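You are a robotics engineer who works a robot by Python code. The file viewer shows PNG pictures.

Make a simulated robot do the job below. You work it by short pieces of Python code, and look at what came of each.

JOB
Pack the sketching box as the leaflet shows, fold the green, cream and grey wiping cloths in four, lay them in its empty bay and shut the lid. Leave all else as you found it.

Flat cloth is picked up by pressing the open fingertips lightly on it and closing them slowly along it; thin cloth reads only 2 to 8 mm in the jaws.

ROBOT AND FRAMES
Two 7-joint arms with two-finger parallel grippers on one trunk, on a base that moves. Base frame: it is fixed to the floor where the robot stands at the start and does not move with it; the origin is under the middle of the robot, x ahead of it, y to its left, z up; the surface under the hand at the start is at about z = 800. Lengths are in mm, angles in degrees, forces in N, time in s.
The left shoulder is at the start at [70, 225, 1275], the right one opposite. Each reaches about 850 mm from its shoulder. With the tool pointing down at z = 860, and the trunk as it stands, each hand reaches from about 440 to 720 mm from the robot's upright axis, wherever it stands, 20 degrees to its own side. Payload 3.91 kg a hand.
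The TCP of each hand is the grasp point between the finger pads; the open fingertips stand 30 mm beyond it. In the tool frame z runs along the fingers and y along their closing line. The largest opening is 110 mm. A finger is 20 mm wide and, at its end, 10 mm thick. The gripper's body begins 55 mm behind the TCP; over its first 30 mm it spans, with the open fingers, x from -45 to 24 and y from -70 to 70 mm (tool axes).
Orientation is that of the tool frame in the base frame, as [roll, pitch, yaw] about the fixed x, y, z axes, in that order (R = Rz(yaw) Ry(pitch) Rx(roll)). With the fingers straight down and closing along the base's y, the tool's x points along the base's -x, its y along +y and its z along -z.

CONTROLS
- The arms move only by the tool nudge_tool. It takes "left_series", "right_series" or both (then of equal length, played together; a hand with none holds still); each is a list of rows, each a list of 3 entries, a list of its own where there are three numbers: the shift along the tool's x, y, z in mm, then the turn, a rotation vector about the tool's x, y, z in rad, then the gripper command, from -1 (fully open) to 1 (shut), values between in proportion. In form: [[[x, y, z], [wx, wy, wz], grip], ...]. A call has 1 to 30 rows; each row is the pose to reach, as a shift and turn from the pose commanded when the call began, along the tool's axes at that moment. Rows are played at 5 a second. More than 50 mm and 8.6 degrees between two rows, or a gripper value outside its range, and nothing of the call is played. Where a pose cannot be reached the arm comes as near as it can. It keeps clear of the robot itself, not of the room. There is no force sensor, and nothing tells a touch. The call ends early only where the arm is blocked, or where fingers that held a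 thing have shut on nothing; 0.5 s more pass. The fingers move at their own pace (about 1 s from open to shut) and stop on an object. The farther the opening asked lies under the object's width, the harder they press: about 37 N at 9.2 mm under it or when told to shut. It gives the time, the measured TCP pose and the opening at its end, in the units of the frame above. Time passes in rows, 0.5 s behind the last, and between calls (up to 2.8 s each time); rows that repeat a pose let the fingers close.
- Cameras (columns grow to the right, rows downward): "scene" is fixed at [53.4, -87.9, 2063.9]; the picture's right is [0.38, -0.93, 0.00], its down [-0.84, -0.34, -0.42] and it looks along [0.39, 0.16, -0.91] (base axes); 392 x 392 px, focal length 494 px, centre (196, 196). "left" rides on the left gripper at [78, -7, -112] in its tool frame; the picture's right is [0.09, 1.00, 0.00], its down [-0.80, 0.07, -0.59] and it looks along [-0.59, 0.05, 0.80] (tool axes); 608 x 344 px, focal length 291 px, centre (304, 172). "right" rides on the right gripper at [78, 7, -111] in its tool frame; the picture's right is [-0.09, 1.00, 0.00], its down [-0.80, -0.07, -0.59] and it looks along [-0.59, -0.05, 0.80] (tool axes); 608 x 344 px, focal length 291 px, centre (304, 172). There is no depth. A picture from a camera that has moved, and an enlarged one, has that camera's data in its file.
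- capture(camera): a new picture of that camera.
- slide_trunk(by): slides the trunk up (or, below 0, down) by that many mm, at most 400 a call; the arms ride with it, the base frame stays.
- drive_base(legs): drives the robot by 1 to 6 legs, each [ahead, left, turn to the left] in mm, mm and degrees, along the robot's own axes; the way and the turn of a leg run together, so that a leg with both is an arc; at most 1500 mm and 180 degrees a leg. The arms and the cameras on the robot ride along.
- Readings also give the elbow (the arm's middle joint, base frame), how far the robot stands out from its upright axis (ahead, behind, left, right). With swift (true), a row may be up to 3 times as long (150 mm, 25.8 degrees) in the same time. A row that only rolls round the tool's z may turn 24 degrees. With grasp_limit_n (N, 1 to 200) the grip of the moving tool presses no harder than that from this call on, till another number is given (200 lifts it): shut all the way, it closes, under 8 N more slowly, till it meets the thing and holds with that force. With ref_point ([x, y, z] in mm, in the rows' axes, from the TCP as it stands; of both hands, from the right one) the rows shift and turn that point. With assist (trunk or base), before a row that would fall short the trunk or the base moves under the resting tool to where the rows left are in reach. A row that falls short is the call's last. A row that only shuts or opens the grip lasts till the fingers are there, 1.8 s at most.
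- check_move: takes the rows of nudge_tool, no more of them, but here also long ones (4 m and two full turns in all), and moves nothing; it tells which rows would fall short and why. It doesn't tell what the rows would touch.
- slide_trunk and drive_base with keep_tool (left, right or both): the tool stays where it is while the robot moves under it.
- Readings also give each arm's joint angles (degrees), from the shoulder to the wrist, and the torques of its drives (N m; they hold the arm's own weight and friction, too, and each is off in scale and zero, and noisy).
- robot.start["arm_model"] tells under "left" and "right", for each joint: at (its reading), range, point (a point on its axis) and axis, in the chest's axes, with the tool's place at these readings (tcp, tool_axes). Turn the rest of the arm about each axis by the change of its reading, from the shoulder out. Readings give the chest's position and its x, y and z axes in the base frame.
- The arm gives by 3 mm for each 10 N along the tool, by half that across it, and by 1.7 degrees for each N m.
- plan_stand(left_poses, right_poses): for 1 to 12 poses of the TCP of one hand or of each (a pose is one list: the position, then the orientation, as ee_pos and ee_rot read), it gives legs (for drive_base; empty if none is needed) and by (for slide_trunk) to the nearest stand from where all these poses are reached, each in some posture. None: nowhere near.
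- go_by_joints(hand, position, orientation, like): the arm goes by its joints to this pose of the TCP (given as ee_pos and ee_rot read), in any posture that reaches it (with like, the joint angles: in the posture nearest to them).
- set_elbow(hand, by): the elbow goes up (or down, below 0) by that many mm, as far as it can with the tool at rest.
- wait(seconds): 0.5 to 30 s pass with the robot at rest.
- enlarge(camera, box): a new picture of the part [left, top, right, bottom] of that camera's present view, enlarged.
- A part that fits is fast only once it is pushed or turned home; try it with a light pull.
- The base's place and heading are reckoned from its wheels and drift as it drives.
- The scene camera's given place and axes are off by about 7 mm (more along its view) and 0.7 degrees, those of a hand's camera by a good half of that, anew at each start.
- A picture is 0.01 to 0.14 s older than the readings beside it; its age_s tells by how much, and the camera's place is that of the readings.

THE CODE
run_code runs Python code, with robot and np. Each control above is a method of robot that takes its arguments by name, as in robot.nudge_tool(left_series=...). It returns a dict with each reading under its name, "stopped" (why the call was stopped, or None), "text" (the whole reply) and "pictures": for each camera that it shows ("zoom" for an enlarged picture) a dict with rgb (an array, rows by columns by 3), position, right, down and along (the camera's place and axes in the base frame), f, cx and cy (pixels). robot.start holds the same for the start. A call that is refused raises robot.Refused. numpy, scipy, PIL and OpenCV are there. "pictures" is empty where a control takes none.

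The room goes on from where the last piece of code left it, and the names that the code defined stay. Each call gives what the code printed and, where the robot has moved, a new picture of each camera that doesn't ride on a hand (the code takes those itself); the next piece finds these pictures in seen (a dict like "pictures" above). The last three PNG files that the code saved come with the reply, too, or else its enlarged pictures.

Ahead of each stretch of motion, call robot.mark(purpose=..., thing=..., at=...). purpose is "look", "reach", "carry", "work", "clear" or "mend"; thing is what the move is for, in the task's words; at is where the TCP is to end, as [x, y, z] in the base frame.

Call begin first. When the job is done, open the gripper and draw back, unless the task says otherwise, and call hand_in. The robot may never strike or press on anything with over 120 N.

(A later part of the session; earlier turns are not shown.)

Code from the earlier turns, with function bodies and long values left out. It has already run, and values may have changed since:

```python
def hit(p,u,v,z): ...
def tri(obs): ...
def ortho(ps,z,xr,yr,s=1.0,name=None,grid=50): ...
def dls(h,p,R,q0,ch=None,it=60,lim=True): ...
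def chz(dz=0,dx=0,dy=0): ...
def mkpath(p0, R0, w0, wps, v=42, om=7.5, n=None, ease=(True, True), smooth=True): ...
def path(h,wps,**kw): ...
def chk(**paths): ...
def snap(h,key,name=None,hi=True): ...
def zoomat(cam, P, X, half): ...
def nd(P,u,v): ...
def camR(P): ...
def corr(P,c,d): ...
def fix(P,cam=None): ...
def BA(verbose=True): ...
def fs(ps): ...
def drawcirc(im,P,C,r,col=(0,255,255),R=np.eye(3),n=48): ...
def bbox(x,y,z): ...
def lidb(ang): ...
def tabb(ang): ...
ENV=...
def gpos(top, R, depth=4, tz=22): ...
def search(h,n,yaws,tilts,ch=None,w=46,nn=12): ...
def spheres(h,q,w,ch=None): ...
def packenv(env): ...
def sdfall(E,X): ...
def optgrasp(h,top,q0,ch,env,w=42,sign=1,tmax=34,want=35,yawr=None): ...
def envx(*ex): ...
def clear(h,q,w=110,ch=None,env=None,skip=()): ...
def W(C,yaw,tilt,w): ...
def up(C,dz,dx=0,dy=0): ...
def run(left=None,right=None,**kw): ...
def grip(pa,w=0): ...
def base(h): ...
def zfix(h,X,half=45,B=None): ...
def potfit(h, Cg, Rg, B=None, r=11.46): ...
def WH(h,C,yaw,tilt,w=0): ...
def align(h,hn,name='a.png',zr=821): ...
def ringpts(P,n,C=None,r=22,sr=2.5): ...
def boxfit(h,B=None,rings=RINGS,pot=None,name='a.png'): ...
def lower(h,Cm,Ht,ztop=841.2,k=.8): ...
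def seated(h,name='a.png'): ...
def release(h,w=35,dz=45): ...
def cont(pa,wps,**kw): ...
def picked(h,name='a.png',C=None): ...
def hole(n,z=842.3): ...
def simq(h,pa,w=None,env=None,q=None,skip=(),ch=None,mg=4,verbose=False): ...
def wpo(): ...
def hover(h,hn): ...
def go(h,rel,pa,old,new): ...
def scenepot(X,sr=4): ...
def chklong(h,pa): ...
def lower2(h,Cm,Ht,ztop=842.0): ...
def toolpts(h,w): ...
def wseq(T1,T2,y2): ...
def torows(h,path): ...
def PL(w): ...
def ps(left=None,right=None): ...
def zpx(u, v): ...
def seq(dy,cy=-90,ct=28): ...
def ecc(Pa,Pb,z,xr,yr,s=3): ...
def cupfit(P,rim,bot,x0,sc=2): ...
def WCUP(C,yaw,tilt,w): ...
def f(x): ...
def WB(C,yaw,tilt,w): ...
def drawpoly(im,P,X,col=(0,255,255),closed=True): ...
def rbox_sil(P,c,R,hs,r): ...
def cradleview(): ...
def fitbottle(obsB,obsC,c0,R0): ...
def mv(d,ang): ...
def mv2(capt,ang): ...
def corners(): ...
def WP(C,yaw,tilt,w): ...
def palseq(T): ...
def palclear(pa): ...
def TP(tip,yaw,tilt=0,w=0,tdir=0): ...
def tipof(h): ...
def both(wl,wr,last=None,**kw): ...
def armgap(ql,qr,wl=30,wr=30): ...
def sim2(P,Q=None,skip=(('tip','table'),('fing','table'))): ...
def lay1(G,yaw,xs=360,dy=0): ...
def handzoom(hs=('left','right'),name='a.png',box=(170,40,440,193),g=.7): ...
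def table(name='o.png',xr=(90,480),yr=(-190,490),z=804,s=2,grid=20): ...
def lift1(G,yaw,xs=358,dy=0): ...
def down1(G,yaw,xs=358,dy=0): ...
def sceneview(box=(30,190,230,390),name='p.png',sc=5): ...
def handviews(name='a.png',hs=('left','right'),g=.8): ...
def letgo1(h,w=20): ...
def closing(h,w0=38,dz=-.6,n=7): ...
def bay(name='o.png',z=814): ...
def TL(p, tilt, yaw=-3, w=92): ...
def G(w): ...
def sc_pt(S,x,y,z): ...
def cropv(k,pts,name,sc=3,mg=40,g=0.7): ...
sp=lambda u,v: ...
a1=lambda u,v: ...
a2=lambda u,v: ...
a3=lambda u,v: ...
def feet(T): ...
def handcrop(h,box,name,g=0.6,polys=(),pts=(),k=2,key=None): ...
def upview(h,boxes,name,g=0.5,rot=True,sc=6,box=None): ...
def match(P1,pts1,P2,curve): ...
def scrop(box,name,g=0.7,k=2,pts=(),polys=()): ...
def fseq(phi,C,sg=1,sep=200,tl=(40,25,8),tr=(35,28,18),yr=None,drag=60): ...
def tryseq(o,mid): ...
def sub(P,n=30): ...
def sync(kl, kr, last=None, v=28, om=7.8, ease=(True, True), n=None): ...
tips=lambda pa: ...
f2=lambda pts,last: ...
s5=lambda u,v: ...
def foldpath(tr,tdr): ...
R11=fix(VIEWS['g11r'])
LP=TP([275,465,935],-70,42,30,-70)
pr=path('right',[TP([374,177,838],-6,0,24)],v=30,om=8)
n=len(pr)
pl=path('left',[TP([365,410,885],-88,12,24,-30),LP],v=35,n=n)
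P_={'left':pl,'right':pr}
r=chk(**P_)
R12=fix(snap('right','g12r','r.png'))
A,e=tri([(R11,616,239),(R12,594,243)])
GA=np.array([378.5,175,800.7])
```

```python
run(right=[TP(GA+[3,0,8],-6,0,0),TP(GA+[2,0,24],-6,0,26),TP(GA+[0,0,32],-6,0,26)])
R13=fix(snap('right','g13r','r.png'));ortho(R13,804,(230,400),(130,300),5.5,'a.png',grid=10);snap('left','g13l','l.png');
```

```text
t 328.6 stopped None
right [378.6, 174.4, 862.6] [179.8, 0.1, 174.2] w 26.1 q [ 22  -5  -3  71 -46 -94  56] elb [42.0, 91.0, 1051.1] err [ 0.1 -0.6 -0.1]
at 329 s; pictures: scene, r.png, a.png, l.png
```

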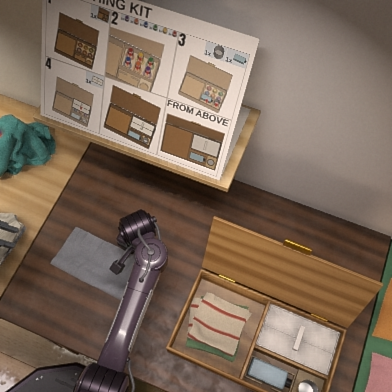

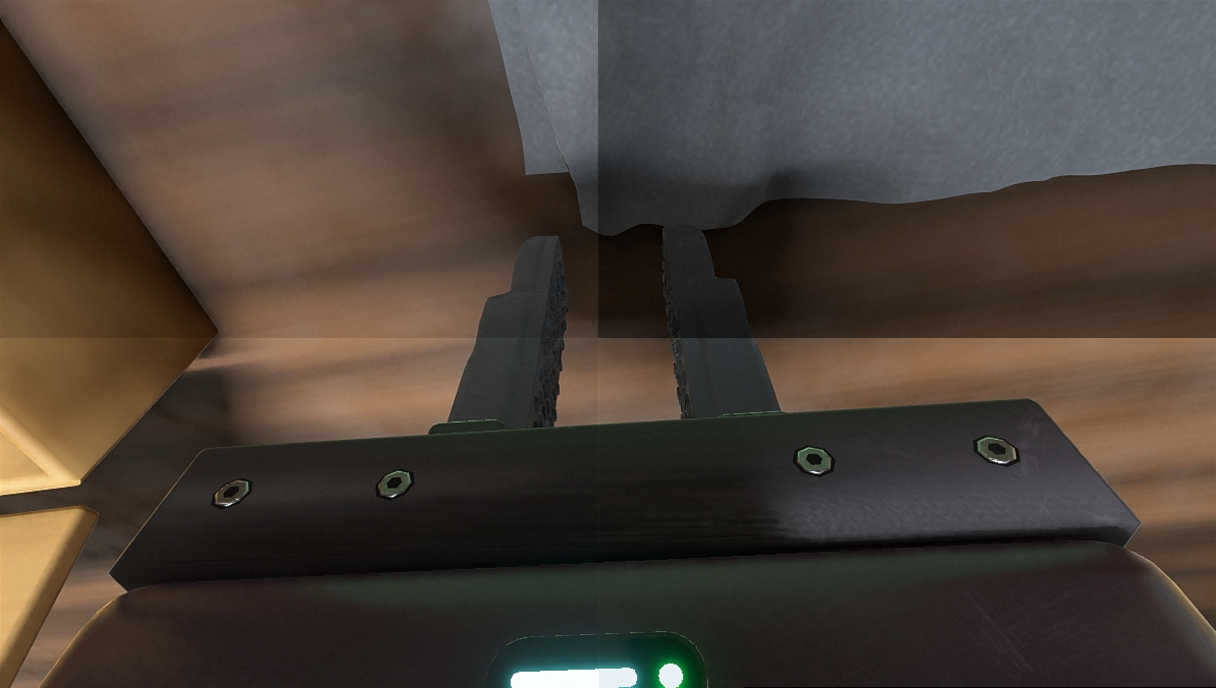

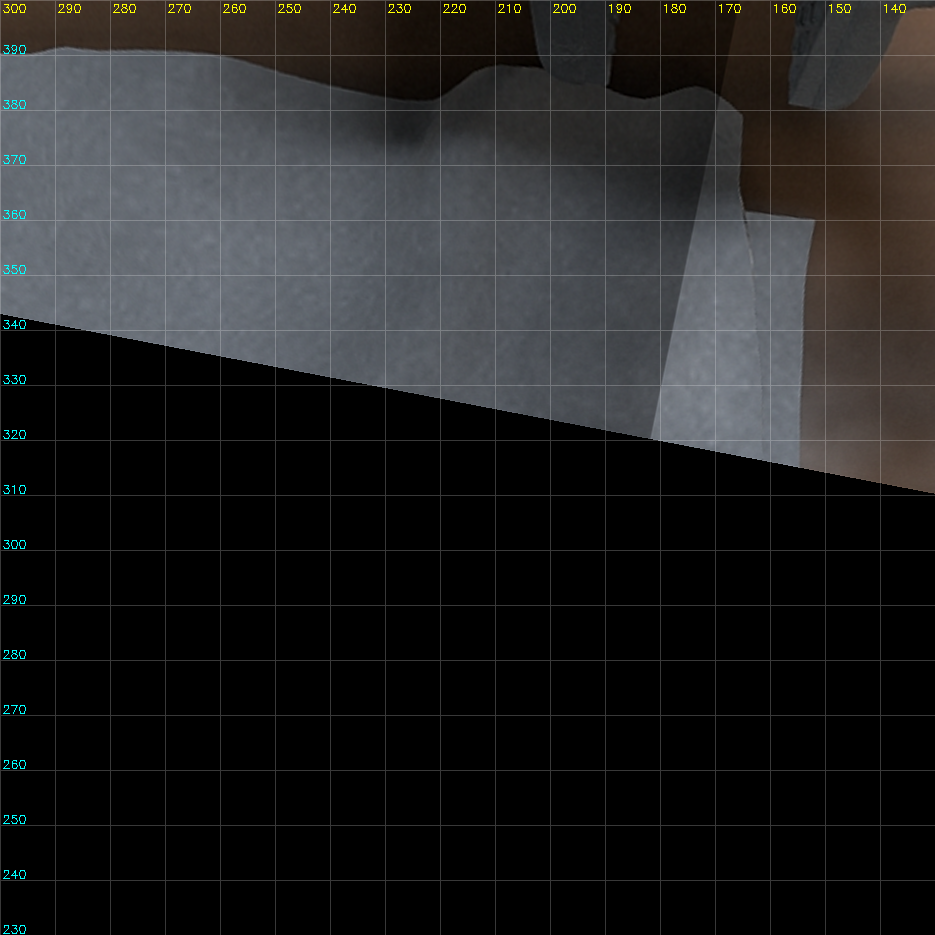

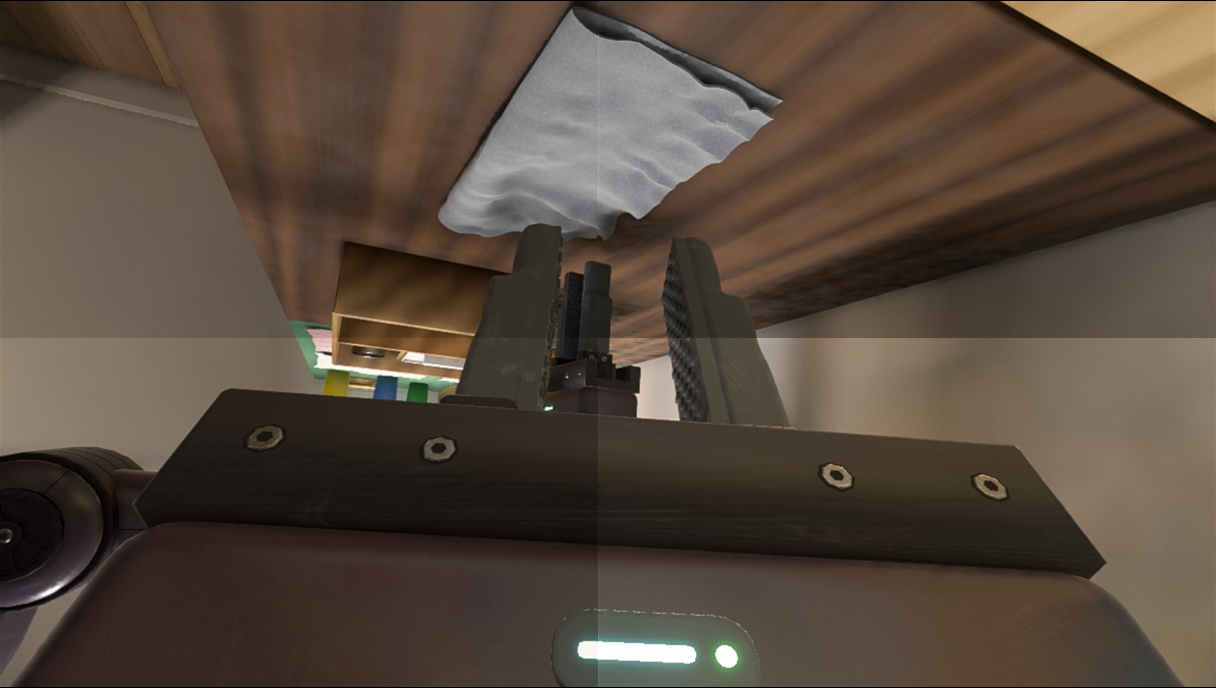

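```python
S=table('o.png',xr=(220,420),yr=(120,440),z=805,s=3.5,grid=20)
C3=np.array([323.,277.]);Y3=-7;BY=-62
pre=path('right',[TP([350,225,850],Y3,0,62),TP([*C3,835],Y3,0,62),TP([*C3,797],Y3,0,62)],v=60)
for t1,t2,zc in ((14,18,990),(22,20,988),(28,20,988)):
    car=[TP([*C3,830],Y3),TP([323,272,900],Y3-3,4),TP([322,215,970],-25,t1*.7),TP([322,85,zc+4],-58,t1),TP([335,-38,zc],-85,t1),TP([360,BY,960],-90,t2),TP([366,BY,945],-90,t2),TP([367,BY,921],-90,t2),TP([346,BY,902],-90,t2+1),TP([308,BY,873],-90,23),TP([276,BY,849],-90,24),TP([256,BY,837],-90,25),TP([238,BY,845],-90,11,22),TP([232,BY,890],-90,12,22)]
    pa=cont(pre,car,v=45,om=10);print(t1,t2,len(pa));simq('right',pa);chklong('right',pa)
```

```text
14 18 25
right 25 rows q [ -5 -16  36 118 -21 -96  73] elb [ -98.  138. 1028.] err0.1 lim4@9 j6 | tip-table:-3@4 fing-fw:16@22 tip-fw:21@23 fing-table:24@4 body-fw:30@21 body-lid:37@17 tip-lid:40@17
["right hand would fall short: row 20, 24, 25 (row 20: the arm would meet the robot's body; short by 16.0 mm and 1.0 degrees; another posture of the arm reaches the last pose; with assist the robot looks for a place from which the rows are in reach)"]
22 20 25
right 25 rows q [ -4 -17  38 118 -26 -96  76] elb [ -93.  142. 1029.] err0.1 lim5@21 j2 | tip-table:-3@4 fing-fw:16@22 tip-fw:21@23 fing-table:24@4 body-fw:30@21 tip-lid:41@17 body-lid:42@17
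["right hand would fall short: row 20, 24, 25 (row 20: the arm would meet the robot's body; short by 22.0 mm and 1.0 degrees; another posture of the arm reaches the last pose; with assist the robot looks for a place from which the rows are in reach)"]
28 20 25
right 25 rows q [ -4 -17  38 118 -27 -96  76] elb [ -93.  143. 1029.] err0.1 lim5@21 j2 | tip-table:-3@4 fing-fw:16@22 tip-fw:21@23 fing-table:24@4 body-fw:30@21 tip-lid:42@17 body-lid:42@17
["right hand would fall short: row 20, 24, 25 (row 20: the arm would meet the robot's body; short by 19.0 mm and 1.0 degrees; another posture of the arm reaches the last pose; with assist the robot looks for a place from which the rows are in reach)"]
at 329 s; pictures: scene, o.png
```

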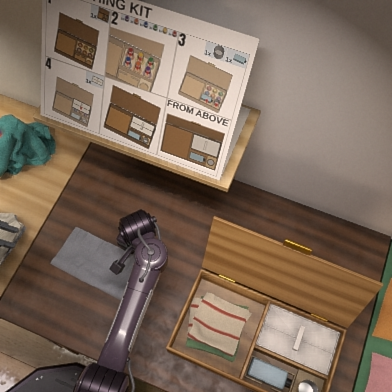

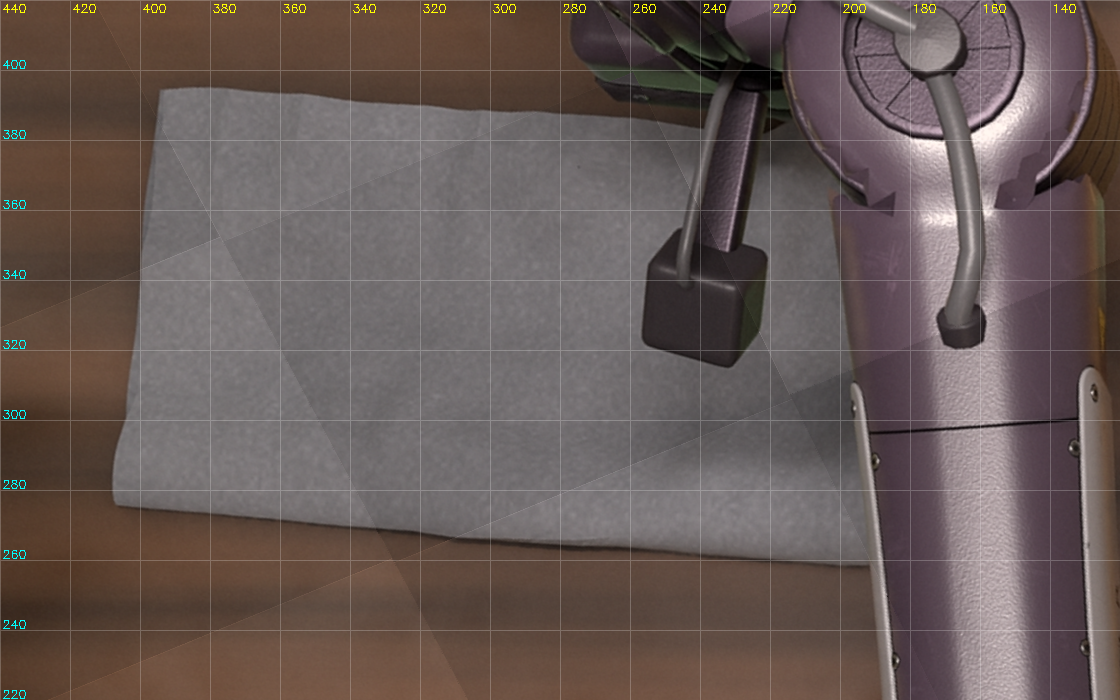

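```python
for yh in (130,170,210):
    car=[TP([*C3,830],Y3),TP([323,274,900],Y3-4,4),TP([322,(274+yh)/2,965],-45,14),TP([322,yh,992],-90,18)]
    pa=cont(pre,car,v=30,om=7.5);print('yh',yh);q=simq('right',pa);chklong('right',pa)
    ch=chz(0,0,BY-yh)
    dn=mkpath(*TP([322,BY,992],-90,18),[TP([355,BY,965],-90,16),TP([364,BY,945],-90,16),TP([365,BY,921],-90,17),TP([346,BY,902],-90,19),TP([308,BY,873],-90,22),TP([276,BY,849],-90,24),TP([256,BY,837],-90,25),TP([238,BY,845],-90,11,22),TP([232,BY,890],-90,12,22)],v=20)
    simq('right',dn,q=q,ch=ch)
    print('  same rows without the drive:');chklong('right',pa+[(p+[0,yh-BY,0],R,w) for p,R,w in dn])
```

```text
yh 130
right 21 rows q [   3   -5   -4  120  -21 -106  113] elb [ -53.   95. 1023.] err0.1 lim7@11 j6 | tip-table:-3@4 fing-table:24@4 w6-shelf:81@0 body-table:82@4 body-lid:96@0 w6-leaf:100@0 roll-table:102@4
['every row is in reach']
right 18 rows q [-16   1  -5 122 -25 -94 120] elb [-154. -126. 1027.] err0.1 lim10@0 j6 | fing-fw:14@14 tip-fw:19@14 body-fw:27@11 tip-table:32@12 body-lid:33@4 tip-lid:38@4 tip-bw:48@6
  same rows without the drive:
['every row is in reach']
yh 170
right 21 rows q [   5   -3  -11  118  -19 -106  119] elb [ -45.   88. 1024.] err0.1 lim8@11 j6 | tip-table:-3@4 fing-table:24@4 w6-shelf:81@0 body-table:82@4 body-lid:96@0 w6-leaf:100@0 roll-table:102@4
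['every row is in reach']
right 18 rows q [-13   5 -15 120 -22 -95 127] elb [-139. -184. 1025.] err0.1 lim9@0 j6 | fing-fw:14@14 tip-fw:19@14 body-fw:27@11 tip-table:32@12 body-lid:33@4 tip-lid:38@4 tip-bw:48@6
  same rows without the drive:
['every row is in reach']
yh 210
right 21 rows q [   8   -2  -19  115  -18 -106  126] elb [ -31.   84. 1026.] err0.1 lim8@11 j6 | tip-table:-3@4 fing-table:24@4 w6-shelf:81@0 body-table:82@4 body-lid:96@0 w6-leaf:100@0 roll-table:102@4
['every row is in reach']
right 18 rows q [ -9   7 -24 118 -19 -96 134] elb [-117. -233. 1023.] err0.1 lim9@0 j6 | fing-fw:14@14 tip-fw:19@14 body-fw:27@11 tip-table:32@12 body-lid:33@4 tip-lid:38@4 tip-bw:48@6
  same rows without the drive:
['every row is in reach']
at 329 s; pictures: scene
```

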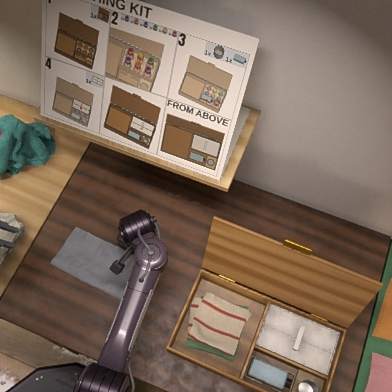

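```python
pa=path('right',[TP([352,222,848],Y3,0,62),TP([326,272,835],Y3,0,62),TP([*C3,808],Y3,0,62)],v=30,ease=(True,False))+[TP([*C3,801],Y3,0,62),TP([*C3,796.8],Y3,0,62)]
r=chk(right=pa);assert 'every row' in r['text']
robot.mark(purpose='reach',thing='grey wiping cloth',at=[323,277,830])
run(right=pa);print(tipof('right'))
snap('right','g14r','r.png');snap('left','g14l','l.png');
```

```text
['every row is in reach']
t 330.8 stopped None
right [322.9, 276.6, 831.9] [-180.0, 0.2, 173.1] w 62.0 q [ 16  -7 -22  74 -23 -90  53] elb [7.0, 107.0, 1039.0] err [-0.1 -0.4  5.1]
[323.00396109 276.58741933 801.90018277]
at 331 s; pictures: scene, r.png, l.png
```

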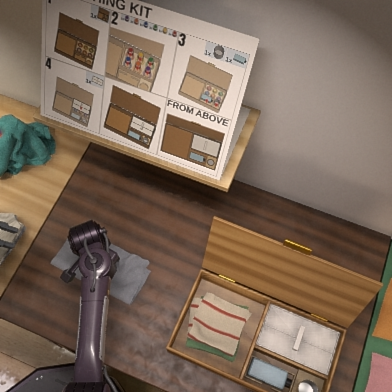

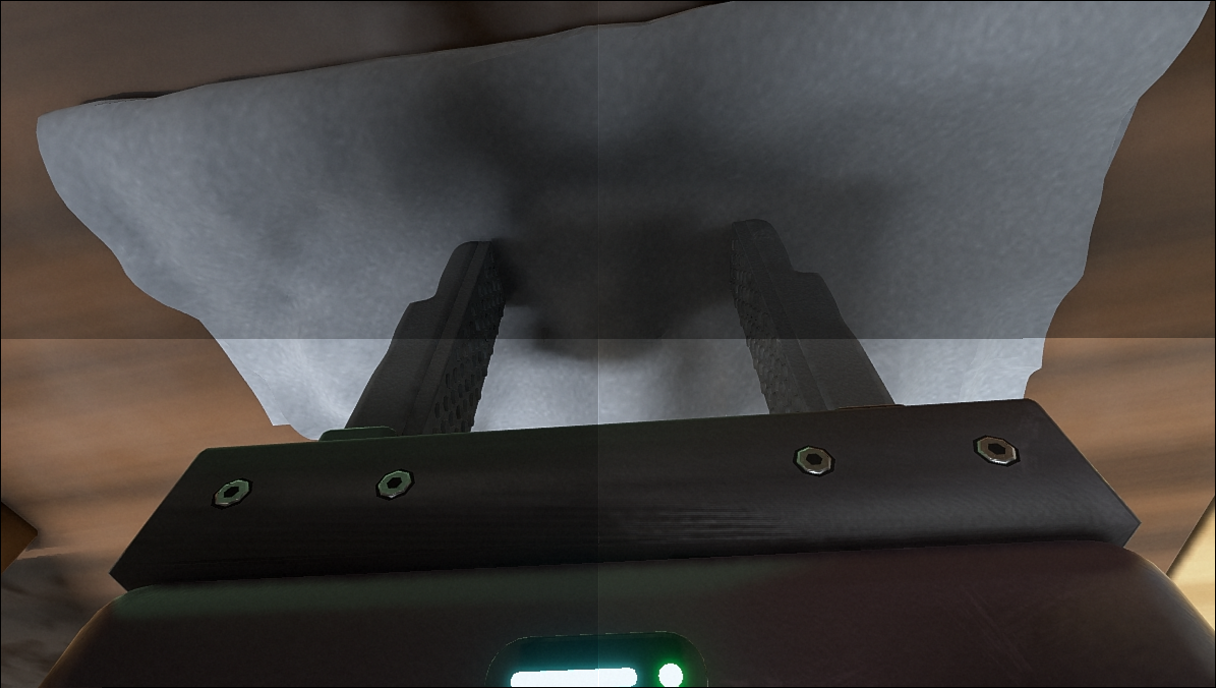

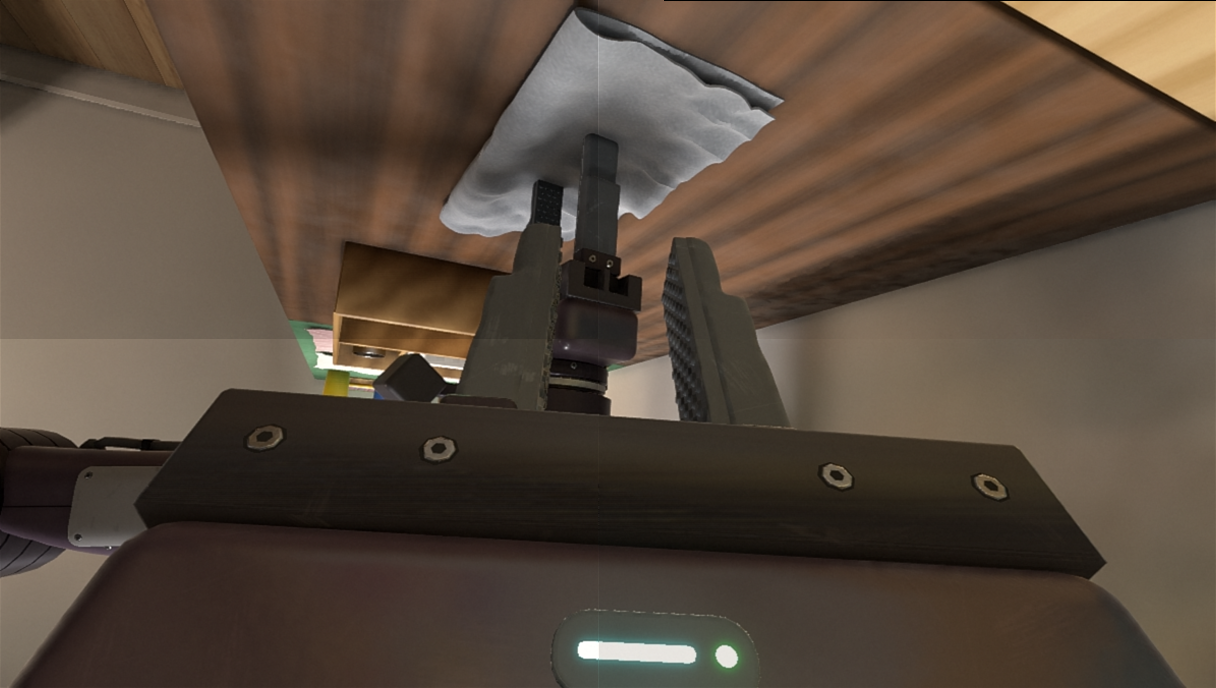

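```python
robot.mark(purpose='work',thing='grey wiping cloth',at=[323,277,830])
run(right=closing('right',62,0,12),grasp_limit_n=35)
snap('right','g15r','r.png');snap('left','g15l','l.png');S=table('o.png',xr=(220,420),yr=(120,440),z=805,s=3.5,grid=20)
```

```text
t 338.9 stopped None
right [323.9, 277.4, 831.9] [180.0, 0.0, 173.1] w 5.9 q [ 16  -7 -22  73 -23 -90  53] elb [8.0, 108.0, 1039.0] err [0.9 0.4 5.1]
at 339 s; pictures: scene, r.png, l.png, o.png
```

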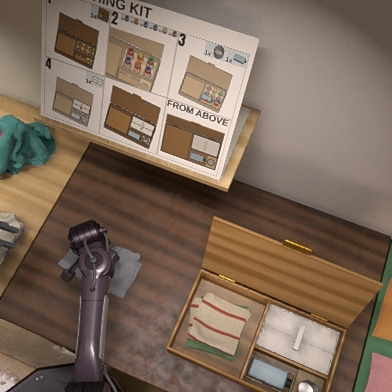

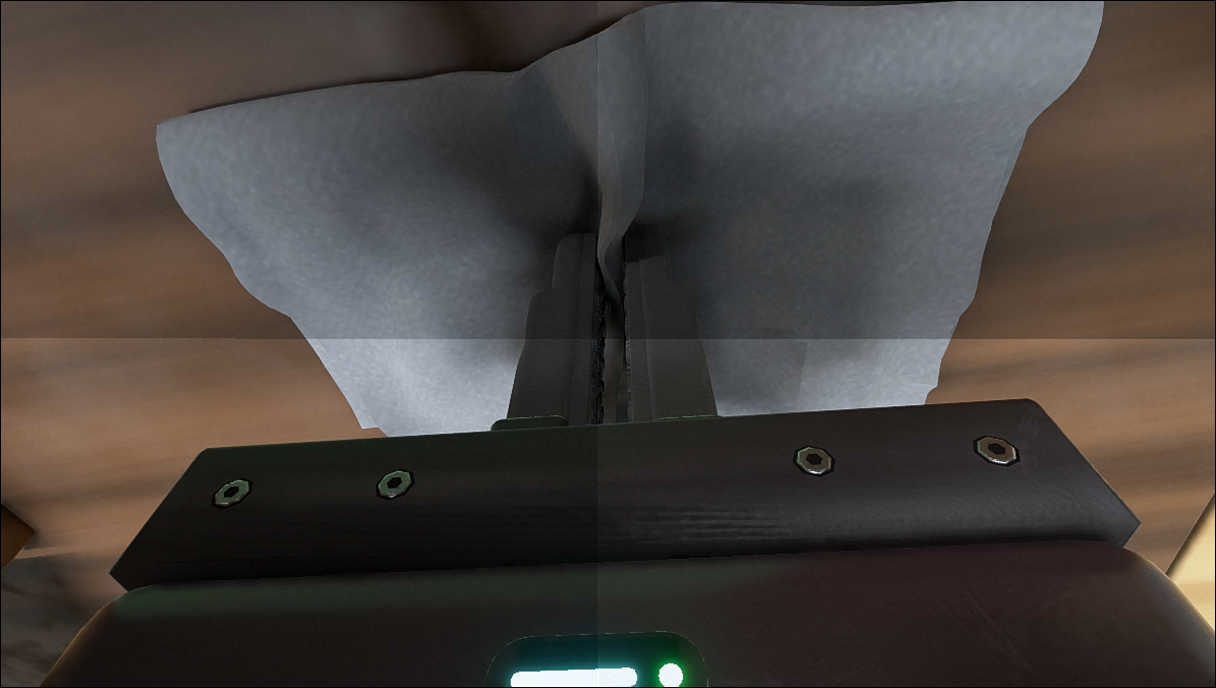

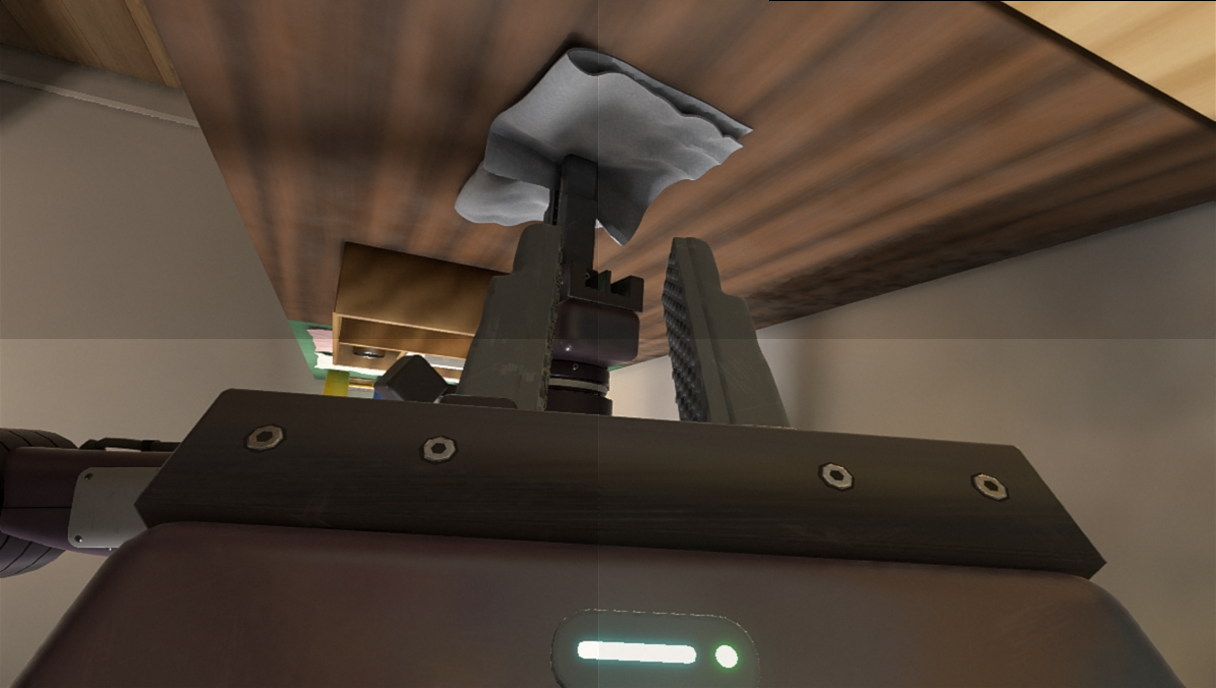

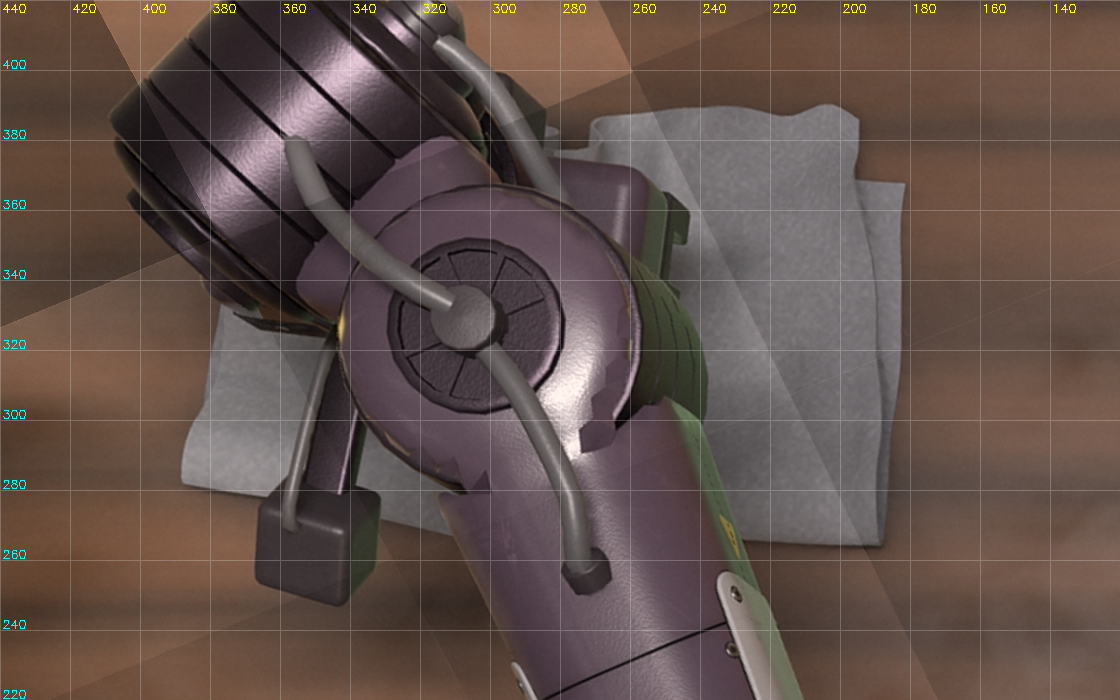

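```python
yh=170
car=[TP([*C3,830],Y3),TP([323,274,900],Y3-4,4),TP([322,(274+yh)/2,965],-45,14),TP([322,yh,994],-90,18)]
pa=path('right',car,v=28,om=7.5);r=chk(right=pa);assert 'every row' in r['text']
robot.mark(purpose='carry',thing='grey wiping cloth',at=[243,-62,864])
run(right=pa)
snap('right','g16r','r.png');Zl=handcrop('left',(130,60,380,201),'a.png',g=0.5);Zs=scrop((110,225,190,305),'p.png',k=2)
```

```text
['every row is in reach']
t 343.1 stopped None
right [312.5, 169.0, 1021.7] [161.8, 0.1, 90.1] w 3.0 q [   8    8  -23  119   10 -106  104] elb [-33.0, 32.0, 1026.0] err [-0.2 -1.  -0.8]
at 343 s; pictures: scene, r.png, a.png, p.png
```

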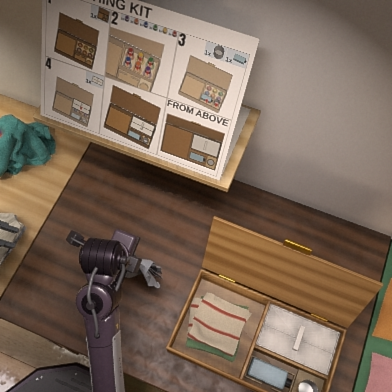

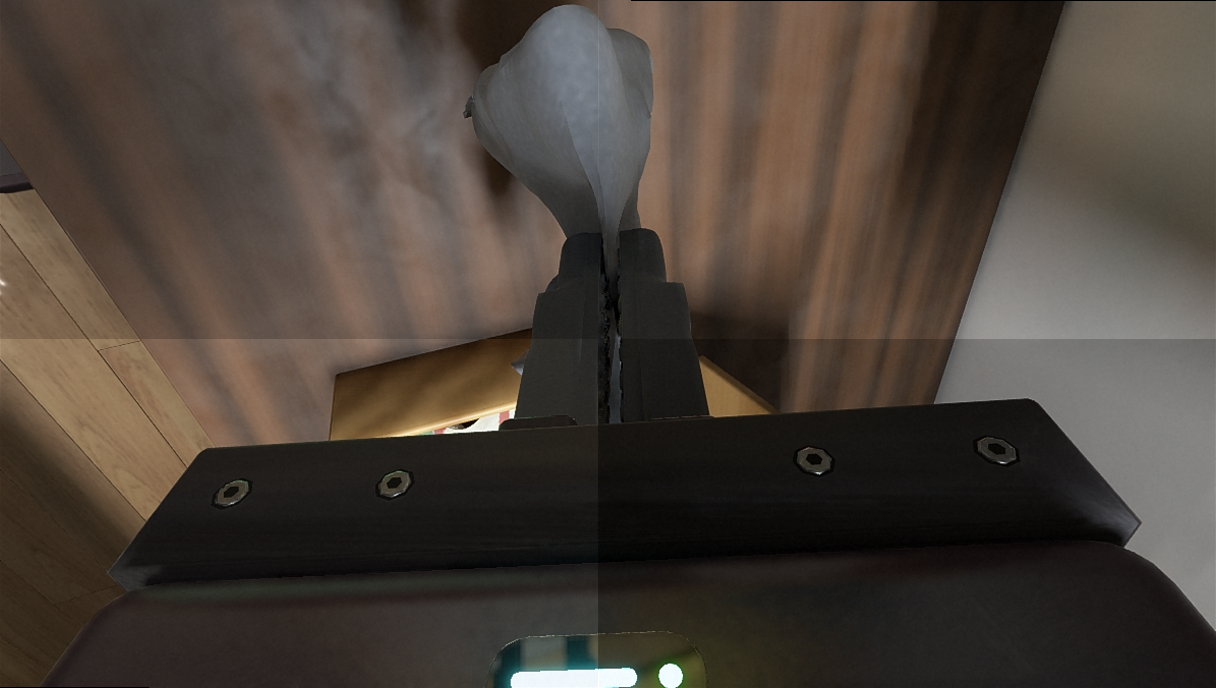

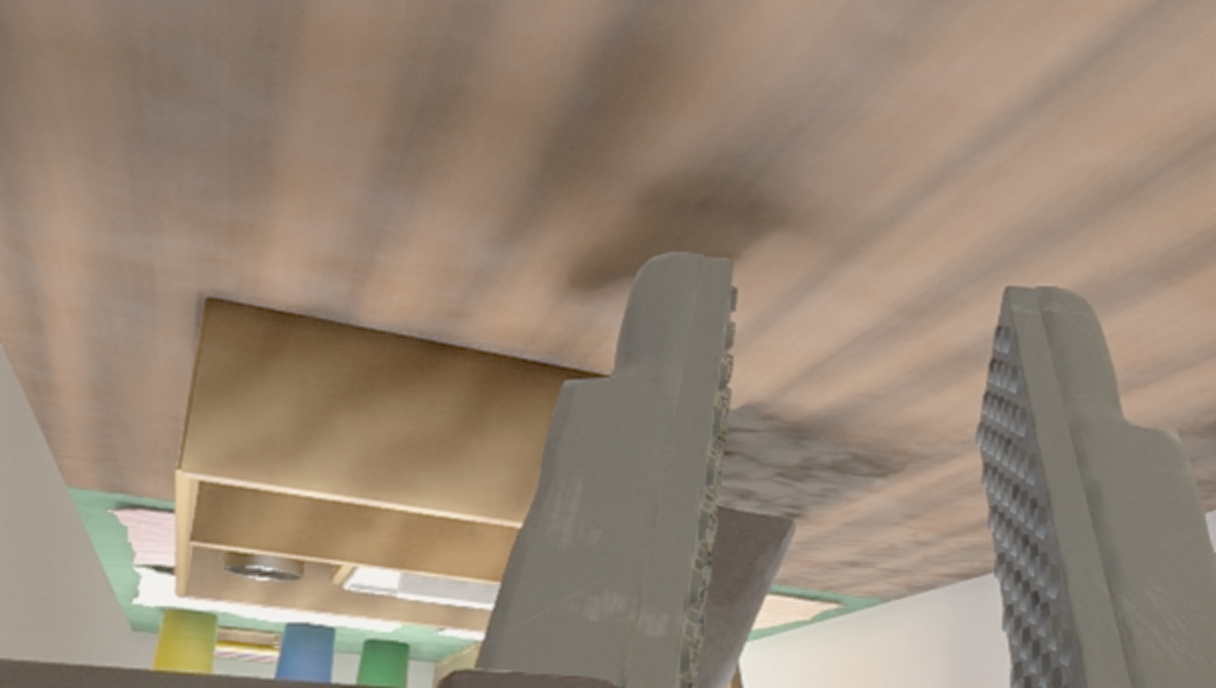

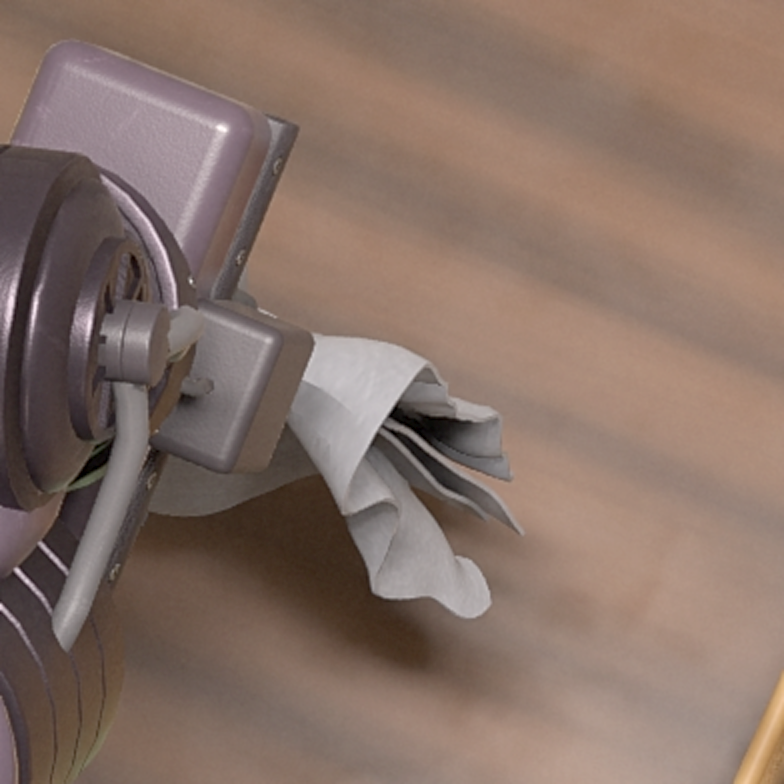

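```python
Zs=scrop((125,240,175,290),'p.png',k=2.5)
Zr=handcrop('right',(200,0,380,101),'a.png',g=0.5);Zr2=handcrop('right',(200,120,380,221),'b.png',g=0.5)
print(tipof('right'))
```

```text
[321.8701201  168.96661349 993.20088186]
at 343 s; pictures: p.png, a.png, b.png
```

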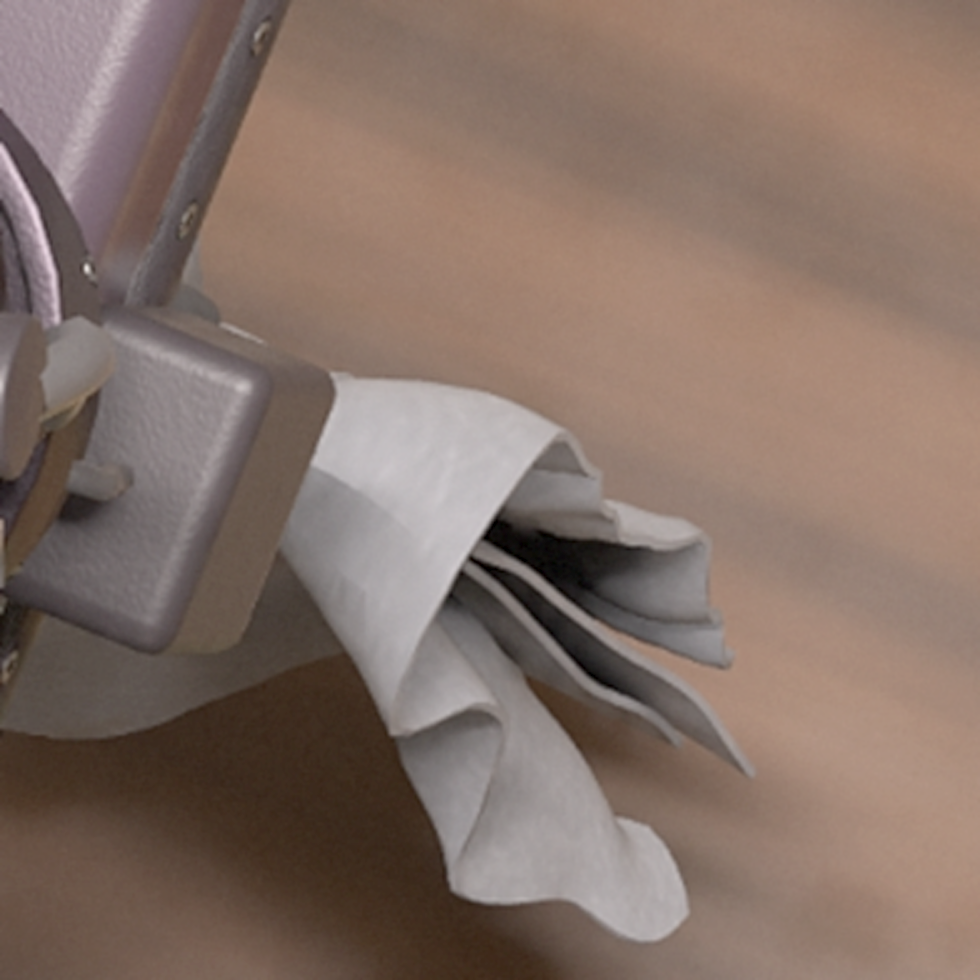

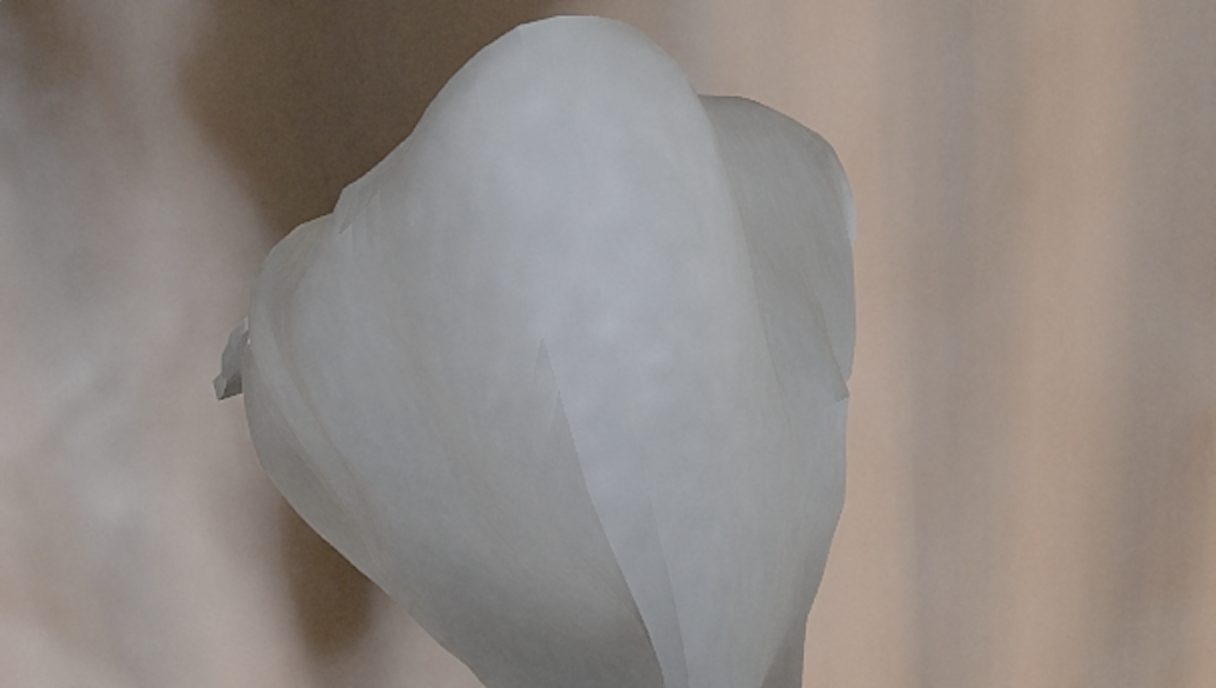

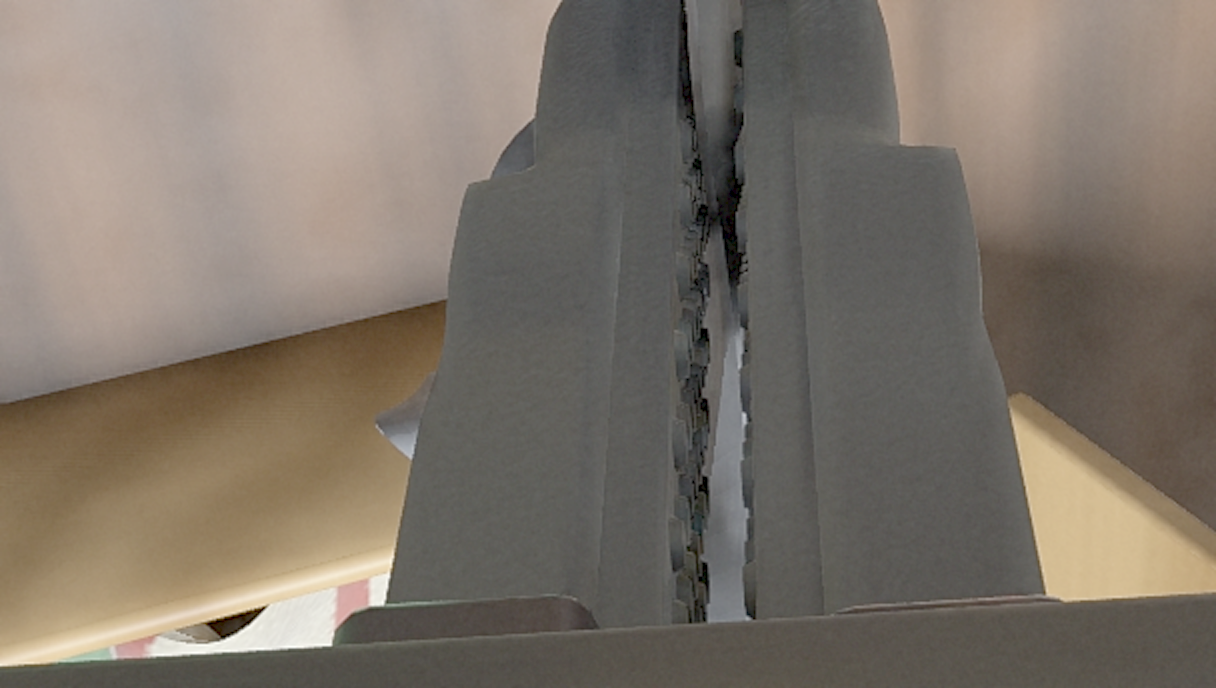

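```python
T_=tipof('right')
for n,uv in dict(A=(688,912),A2=(640,822),Aedge=(455,890),hoodL=(395,735),hoodR=(560,430),D=(680,744),C=(753,773),B=(730,662),Bedge=(705,535)).items():
    print(n,[(z,(hit(Zs,*uv,z)[:2]-T_[:2]).round().tolist()) for z in (890,910,950,990)])
X,e=tri([(Zs,455,890),(Zr2,377,425)]);print('edge?',(X-T_).round(),e)
print('fold corner near',[(z,(hit(Zr,218,398,z)[:2]-T_[:2]).round().tolist()) for z in (890,900,920)],'far',[(z,(hit(Zl,793,520,z)-T_).round().tolist()) for z in (885,895,905)])
```

```text
A [(890, [-10.0, -69.0]), (910, [-14.0, -73.0]), (950, [-22.0, -79.0]), (990, [-31.0, -85.0])]
A2 [(890, [-1.0, -59.0]), (910, [-6.0, -63.0]), (950, [-15.0, -69.0]), (990, [-23.0, -76.0])]
Aedge [(890, [-18.0, -42.0]), (910, [-22.0, -45.0]), (950, [-30.0, -52.0]), (990, [-39.0, -60.0])]
hoodL [(890, [-3.0, -26.0]), (910, [-7.0, -30.0]), (950, [-16.0, -38.0]), (990, [-25.0, -46.0])]
hoodR [(890, [41.0, -29.0]), (910, [36.0, -33.0]), (950, [26.0, -41.0]), (990, [15.0, -48.0])]
D [(890, [10.0, -60.0]), (910, [5.0, -63.0]), (950, [-4.0, -70.0]), (990, [-13.0, -76.0])]
C [(890, [10.0, -70.0]), (910, [5.0, -73.0]), (950, [-4.0, -79.0]), (990, [-13.0, -86.0])]
B [(890, [22.0, -61.0]), (910, [17.0, -65.0]), (950, [7.0, -71.0]), (990, [-2.0, -78.0])]
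Bedge [(890, [35.0, -52.0]), (910, [30.0, -55.0]), (950, [20.0, -62.0]), (990, [10.0, -69.0])]
edge? [-31. -53. -39.] [0.39665234338430955, 0.3966523433843154]
fold corner near [(890, [-24.0, 19.0]), (900, [-24.0, 21.0]), (920, [-25.0, 26.0])] far [(885, [63.0, -5.0, -108.0]), (895, [46.0, 38.0, -98.0]), (905, [30.0, 80.0, -88.0])]
at 343 s; pictures: none, as the robot has not moved
```

```python
print(ENV['palette'],ENV['dv'],ENV['lw'])
def TQ(tip,yaw,fwd,side,w=0):
    t=np.hypot(fwd,side);return TP(tip,yaw,t,w,np.degrees(np.arctan2(side,fwd)) if t>0 else 0)
XB=293
p1=path('right',[TQ([305,125,975],-45,14,0),TQ([XB,82,942],0,10,4)],v=28,om=7.5)
q1=simq('right',p1);chk(right=p1)
comb=[TQ([XB,20,926],0,7,14),TQ([XB,-25,905],0,4,22),TQ([XB,-55,885],0,1,25),TQ([XB,-78,864],0,0,25),TQ([XB,-92,846],0,0,25),TQ([XB,-98,837],0,0,25)]
rel=[TQ([XB,-101,837],0,0,25,22),TQ([XB,-106,837.5],0,0,22,22),TQ([XB,-112,839],0,0,17,22),TQ([XB,-118,845],0,0,11,22),TQ([XB,-121,864],0,0,8,22),TQ([XB-5,-120,895],0,8,5,22)]
for dy in (-130,-190,-230):
    q=q1.copy()
    for s in np.linspace(0,dy,12): q=dls('right',*p1[-1][:2],q,chz(0,0,s))[0]
    print('dy',dy,q.round());pc=mkpath(*p1[-1],comb,v=18)+rel;simq('right',pc,q=q,ch=chz(0,0,dy),verbose=(dy==-190))
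```

```text
(array([ 331. , -253. ,  833.5]), array([55. , 93. , 33.5]), array([[1., 0., 0.],
       [0., 1., 0.],
       [0., 0., 1.]])) (array([ 287.50001525, -158.78048148,  833.5       ]), array([98. ,  3. , 33.5]), array([[ 0.99987663,  0.01570732,  0.        ],
       [-0.01570732,  0.99987663, -0.        ],
       [-0.        ,  0.        ,  1.        ]])) (array([290.3312592 ,  21.44728152, 834.5       ]), array([106.  ,   4.25,  34.5 ]), array([[ 0.99987663,  0.01570732,  0.        ],
       [-0.01570732,  0.99987663, -0.        ],
       [-0.        ,  0.        ,  1.        ]]))
right 14 rows q [   0  -12   10  117  -19 -106    7] elb [ -72.  124. 1026.] err0.0 lim8@6 j6 | tip-lw:84@13 fing-lw:104@13 body-lid:117@13 tip-bw:122@13 tip-lid:123@13 tip-fw:123@13 fing-lid:130@13
["right hand would fall short: row 11, 12, 13, 14 (row 11: the arm would meet the robot's body; short by 6.0 mm and 5.0 degrees; another posture of the arm reaches the last pose; with assist the robot looks for a place from which the rows are in reach)"]
dy -130 [   1.   -7.  -14.  112.  -17. -105.   30.]
right 20 rows q [  -1   -5   14  110    9 -102  -23] elb [ -76.  -38. 1021.] err0.1 lim4@3 j2 | fing-dv:7@17 fing-palette:11@17 tip-dv:12@17 tip-palette:16@17 body-palette:17@14 tip-table:28@14 body-dv:31@13
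dy -190 [   5.   -6.  -23.  107.  -16. -104.   39.]
0 [288  70 970] q [   4   -8  -20  108  -16 -104   36] e0 elb [ -52  -76 1026] tip-lw:78 fing-lw:99 body-lid:115
1 [288  53 966] q [   1  -10  -15  109  -17 -103   31] e0 elb [ -63  -64 1027] tip-lw:69 fing-lw:91 body-lid:111
2 [289  36 962] q [   0  -13   -9  110  -17 -103   25] e0 elb [ -72  -50 1029] tip-lw:61 fing-lw:86 tip-bw:106
3 [289  19 957] q [  -1  -17   -3  111  -18 -103   19] e0 elb [ -76  -34 1033] tip-lw:55 fing-lw:81 tip-bw:103
4 [290   2 951] q [  -1  -19    1  110  -12 -103    9] e0 elb [ -76  -25 1036] tip-lw:52 fing-lw:79 body-lid:98
5 [290 -14 944] q [  -1  -19    3  110    0 -104   -4] e0 elb [ -74  -26 1036] tip-lw:50 fing-lw:77 body-lid:94
6 [291 -30 936] q [   1  -19    5  108   10 -105  -15] e0 elb [ -67  -26 1036] tip-lw:50 fing-lw:76 body-lid:88
7 [291 -46 927] q [   2  -19    8  106   16 -106  -23] e0 elb [ -59  -28 1036] tip-lw:54 fing-lw:77 body-lid:83
8 [292 -61 917] q [   4  -19   12  103   17 -107  -27] e0 elb [ -50  -28 1037] tip-lw:62 body-dv:72 body-palette:73
9 [293 -75 907] q [   6  -19   16  101   17 -108  -30] e0 elb [ -43  -30 1038] body-dv:60 body-palette:60 tip-lw:71
10 [293 -88 895] q [   7  -18   18   99   16 -107  -32] e0 elb [ -38  -33 1038] body-palette:48 body-dv:49 fing-dv:58
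11 [293 -99 881] q [   7  -18   21   96   16 -106  -34] e0 elb [ -35  -35 1038] body-palette:34 body-dv:41 fing-dv:42
12 [ 293 -107  870] q [   8  -18   23   94   16 -104  -35] e0 elb [ -32  -36 1038] body-palette:23 fing-dv:30 fing-palette:34
13 [ 293 -111  864] q [   8  -18   24   93   15 -104  -36] e0 elb [ -30  -37 1038] body-palette:17 fing-dv:24 fing-palette:28
14 [ 293 -114  864] q [   9  -18   24   93   15 -104  -36] e0 elb [ -29  -38 1038] fing-dv:10 fing-palette:14 body-palette:17
15 [ 293 -117  865] q [   7  -16   21   94   15 -103  -34] e0 elb [ -36  -46 1035] fing-dv:10 fing-palette:13 tip-dv:20
16 [ 293 -121  868] q [   5  -13   15   96   16 -102  -30] e0 elb [ -46  -62 1029] fing-dv:7 fing-palette:11 tip-dv:16
17 [ 293 -124  874] q [   3   -7    8   98   17 -102  -24] e0 elb [ -55  -86 1024] fing-dv:7 fing-palette:11 tip-dv:12
18 [ 293 -125  894] q [   3   -4    4  101   17 -104  -20] e0 elb [ -57 -103 1022] tip-dv:13 tip-palette:17 fing-dv:21
19 [ 284 -123  925] q [  -3   -2    0  112   18 -101  -18] e0 elb [ -87 -112 1020] tip-dv:29 tip-palette:31 fing-dv:51
right 20 rows q [  -3   -2    0  112   18 -101  -18] elb [ -87. -112. 1020.] err0.1 lim4@4 j2 | fing-dv:7@17 fing-palette:11@17 tip-dv:12@17 tip-palette:16@17 body-palette:17@13 tip-table:28@14 body-dv:31@13
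dy -230 [   9.   -7.  -29.  103.  -15. -104.   44.]
right 20 rows q [  -3    1  -10  111   27 -101  -16] elb [ -84. -166. 1020.] err0.0 lim4@4 j2 | fing-dv:7@17 fing-palette:11@17 tip-dv:12@17 tip-palette:16@17 body-palette:17@14 tip-table:28@14 body-dv:31@13
at 343 s; pictures: scene
```

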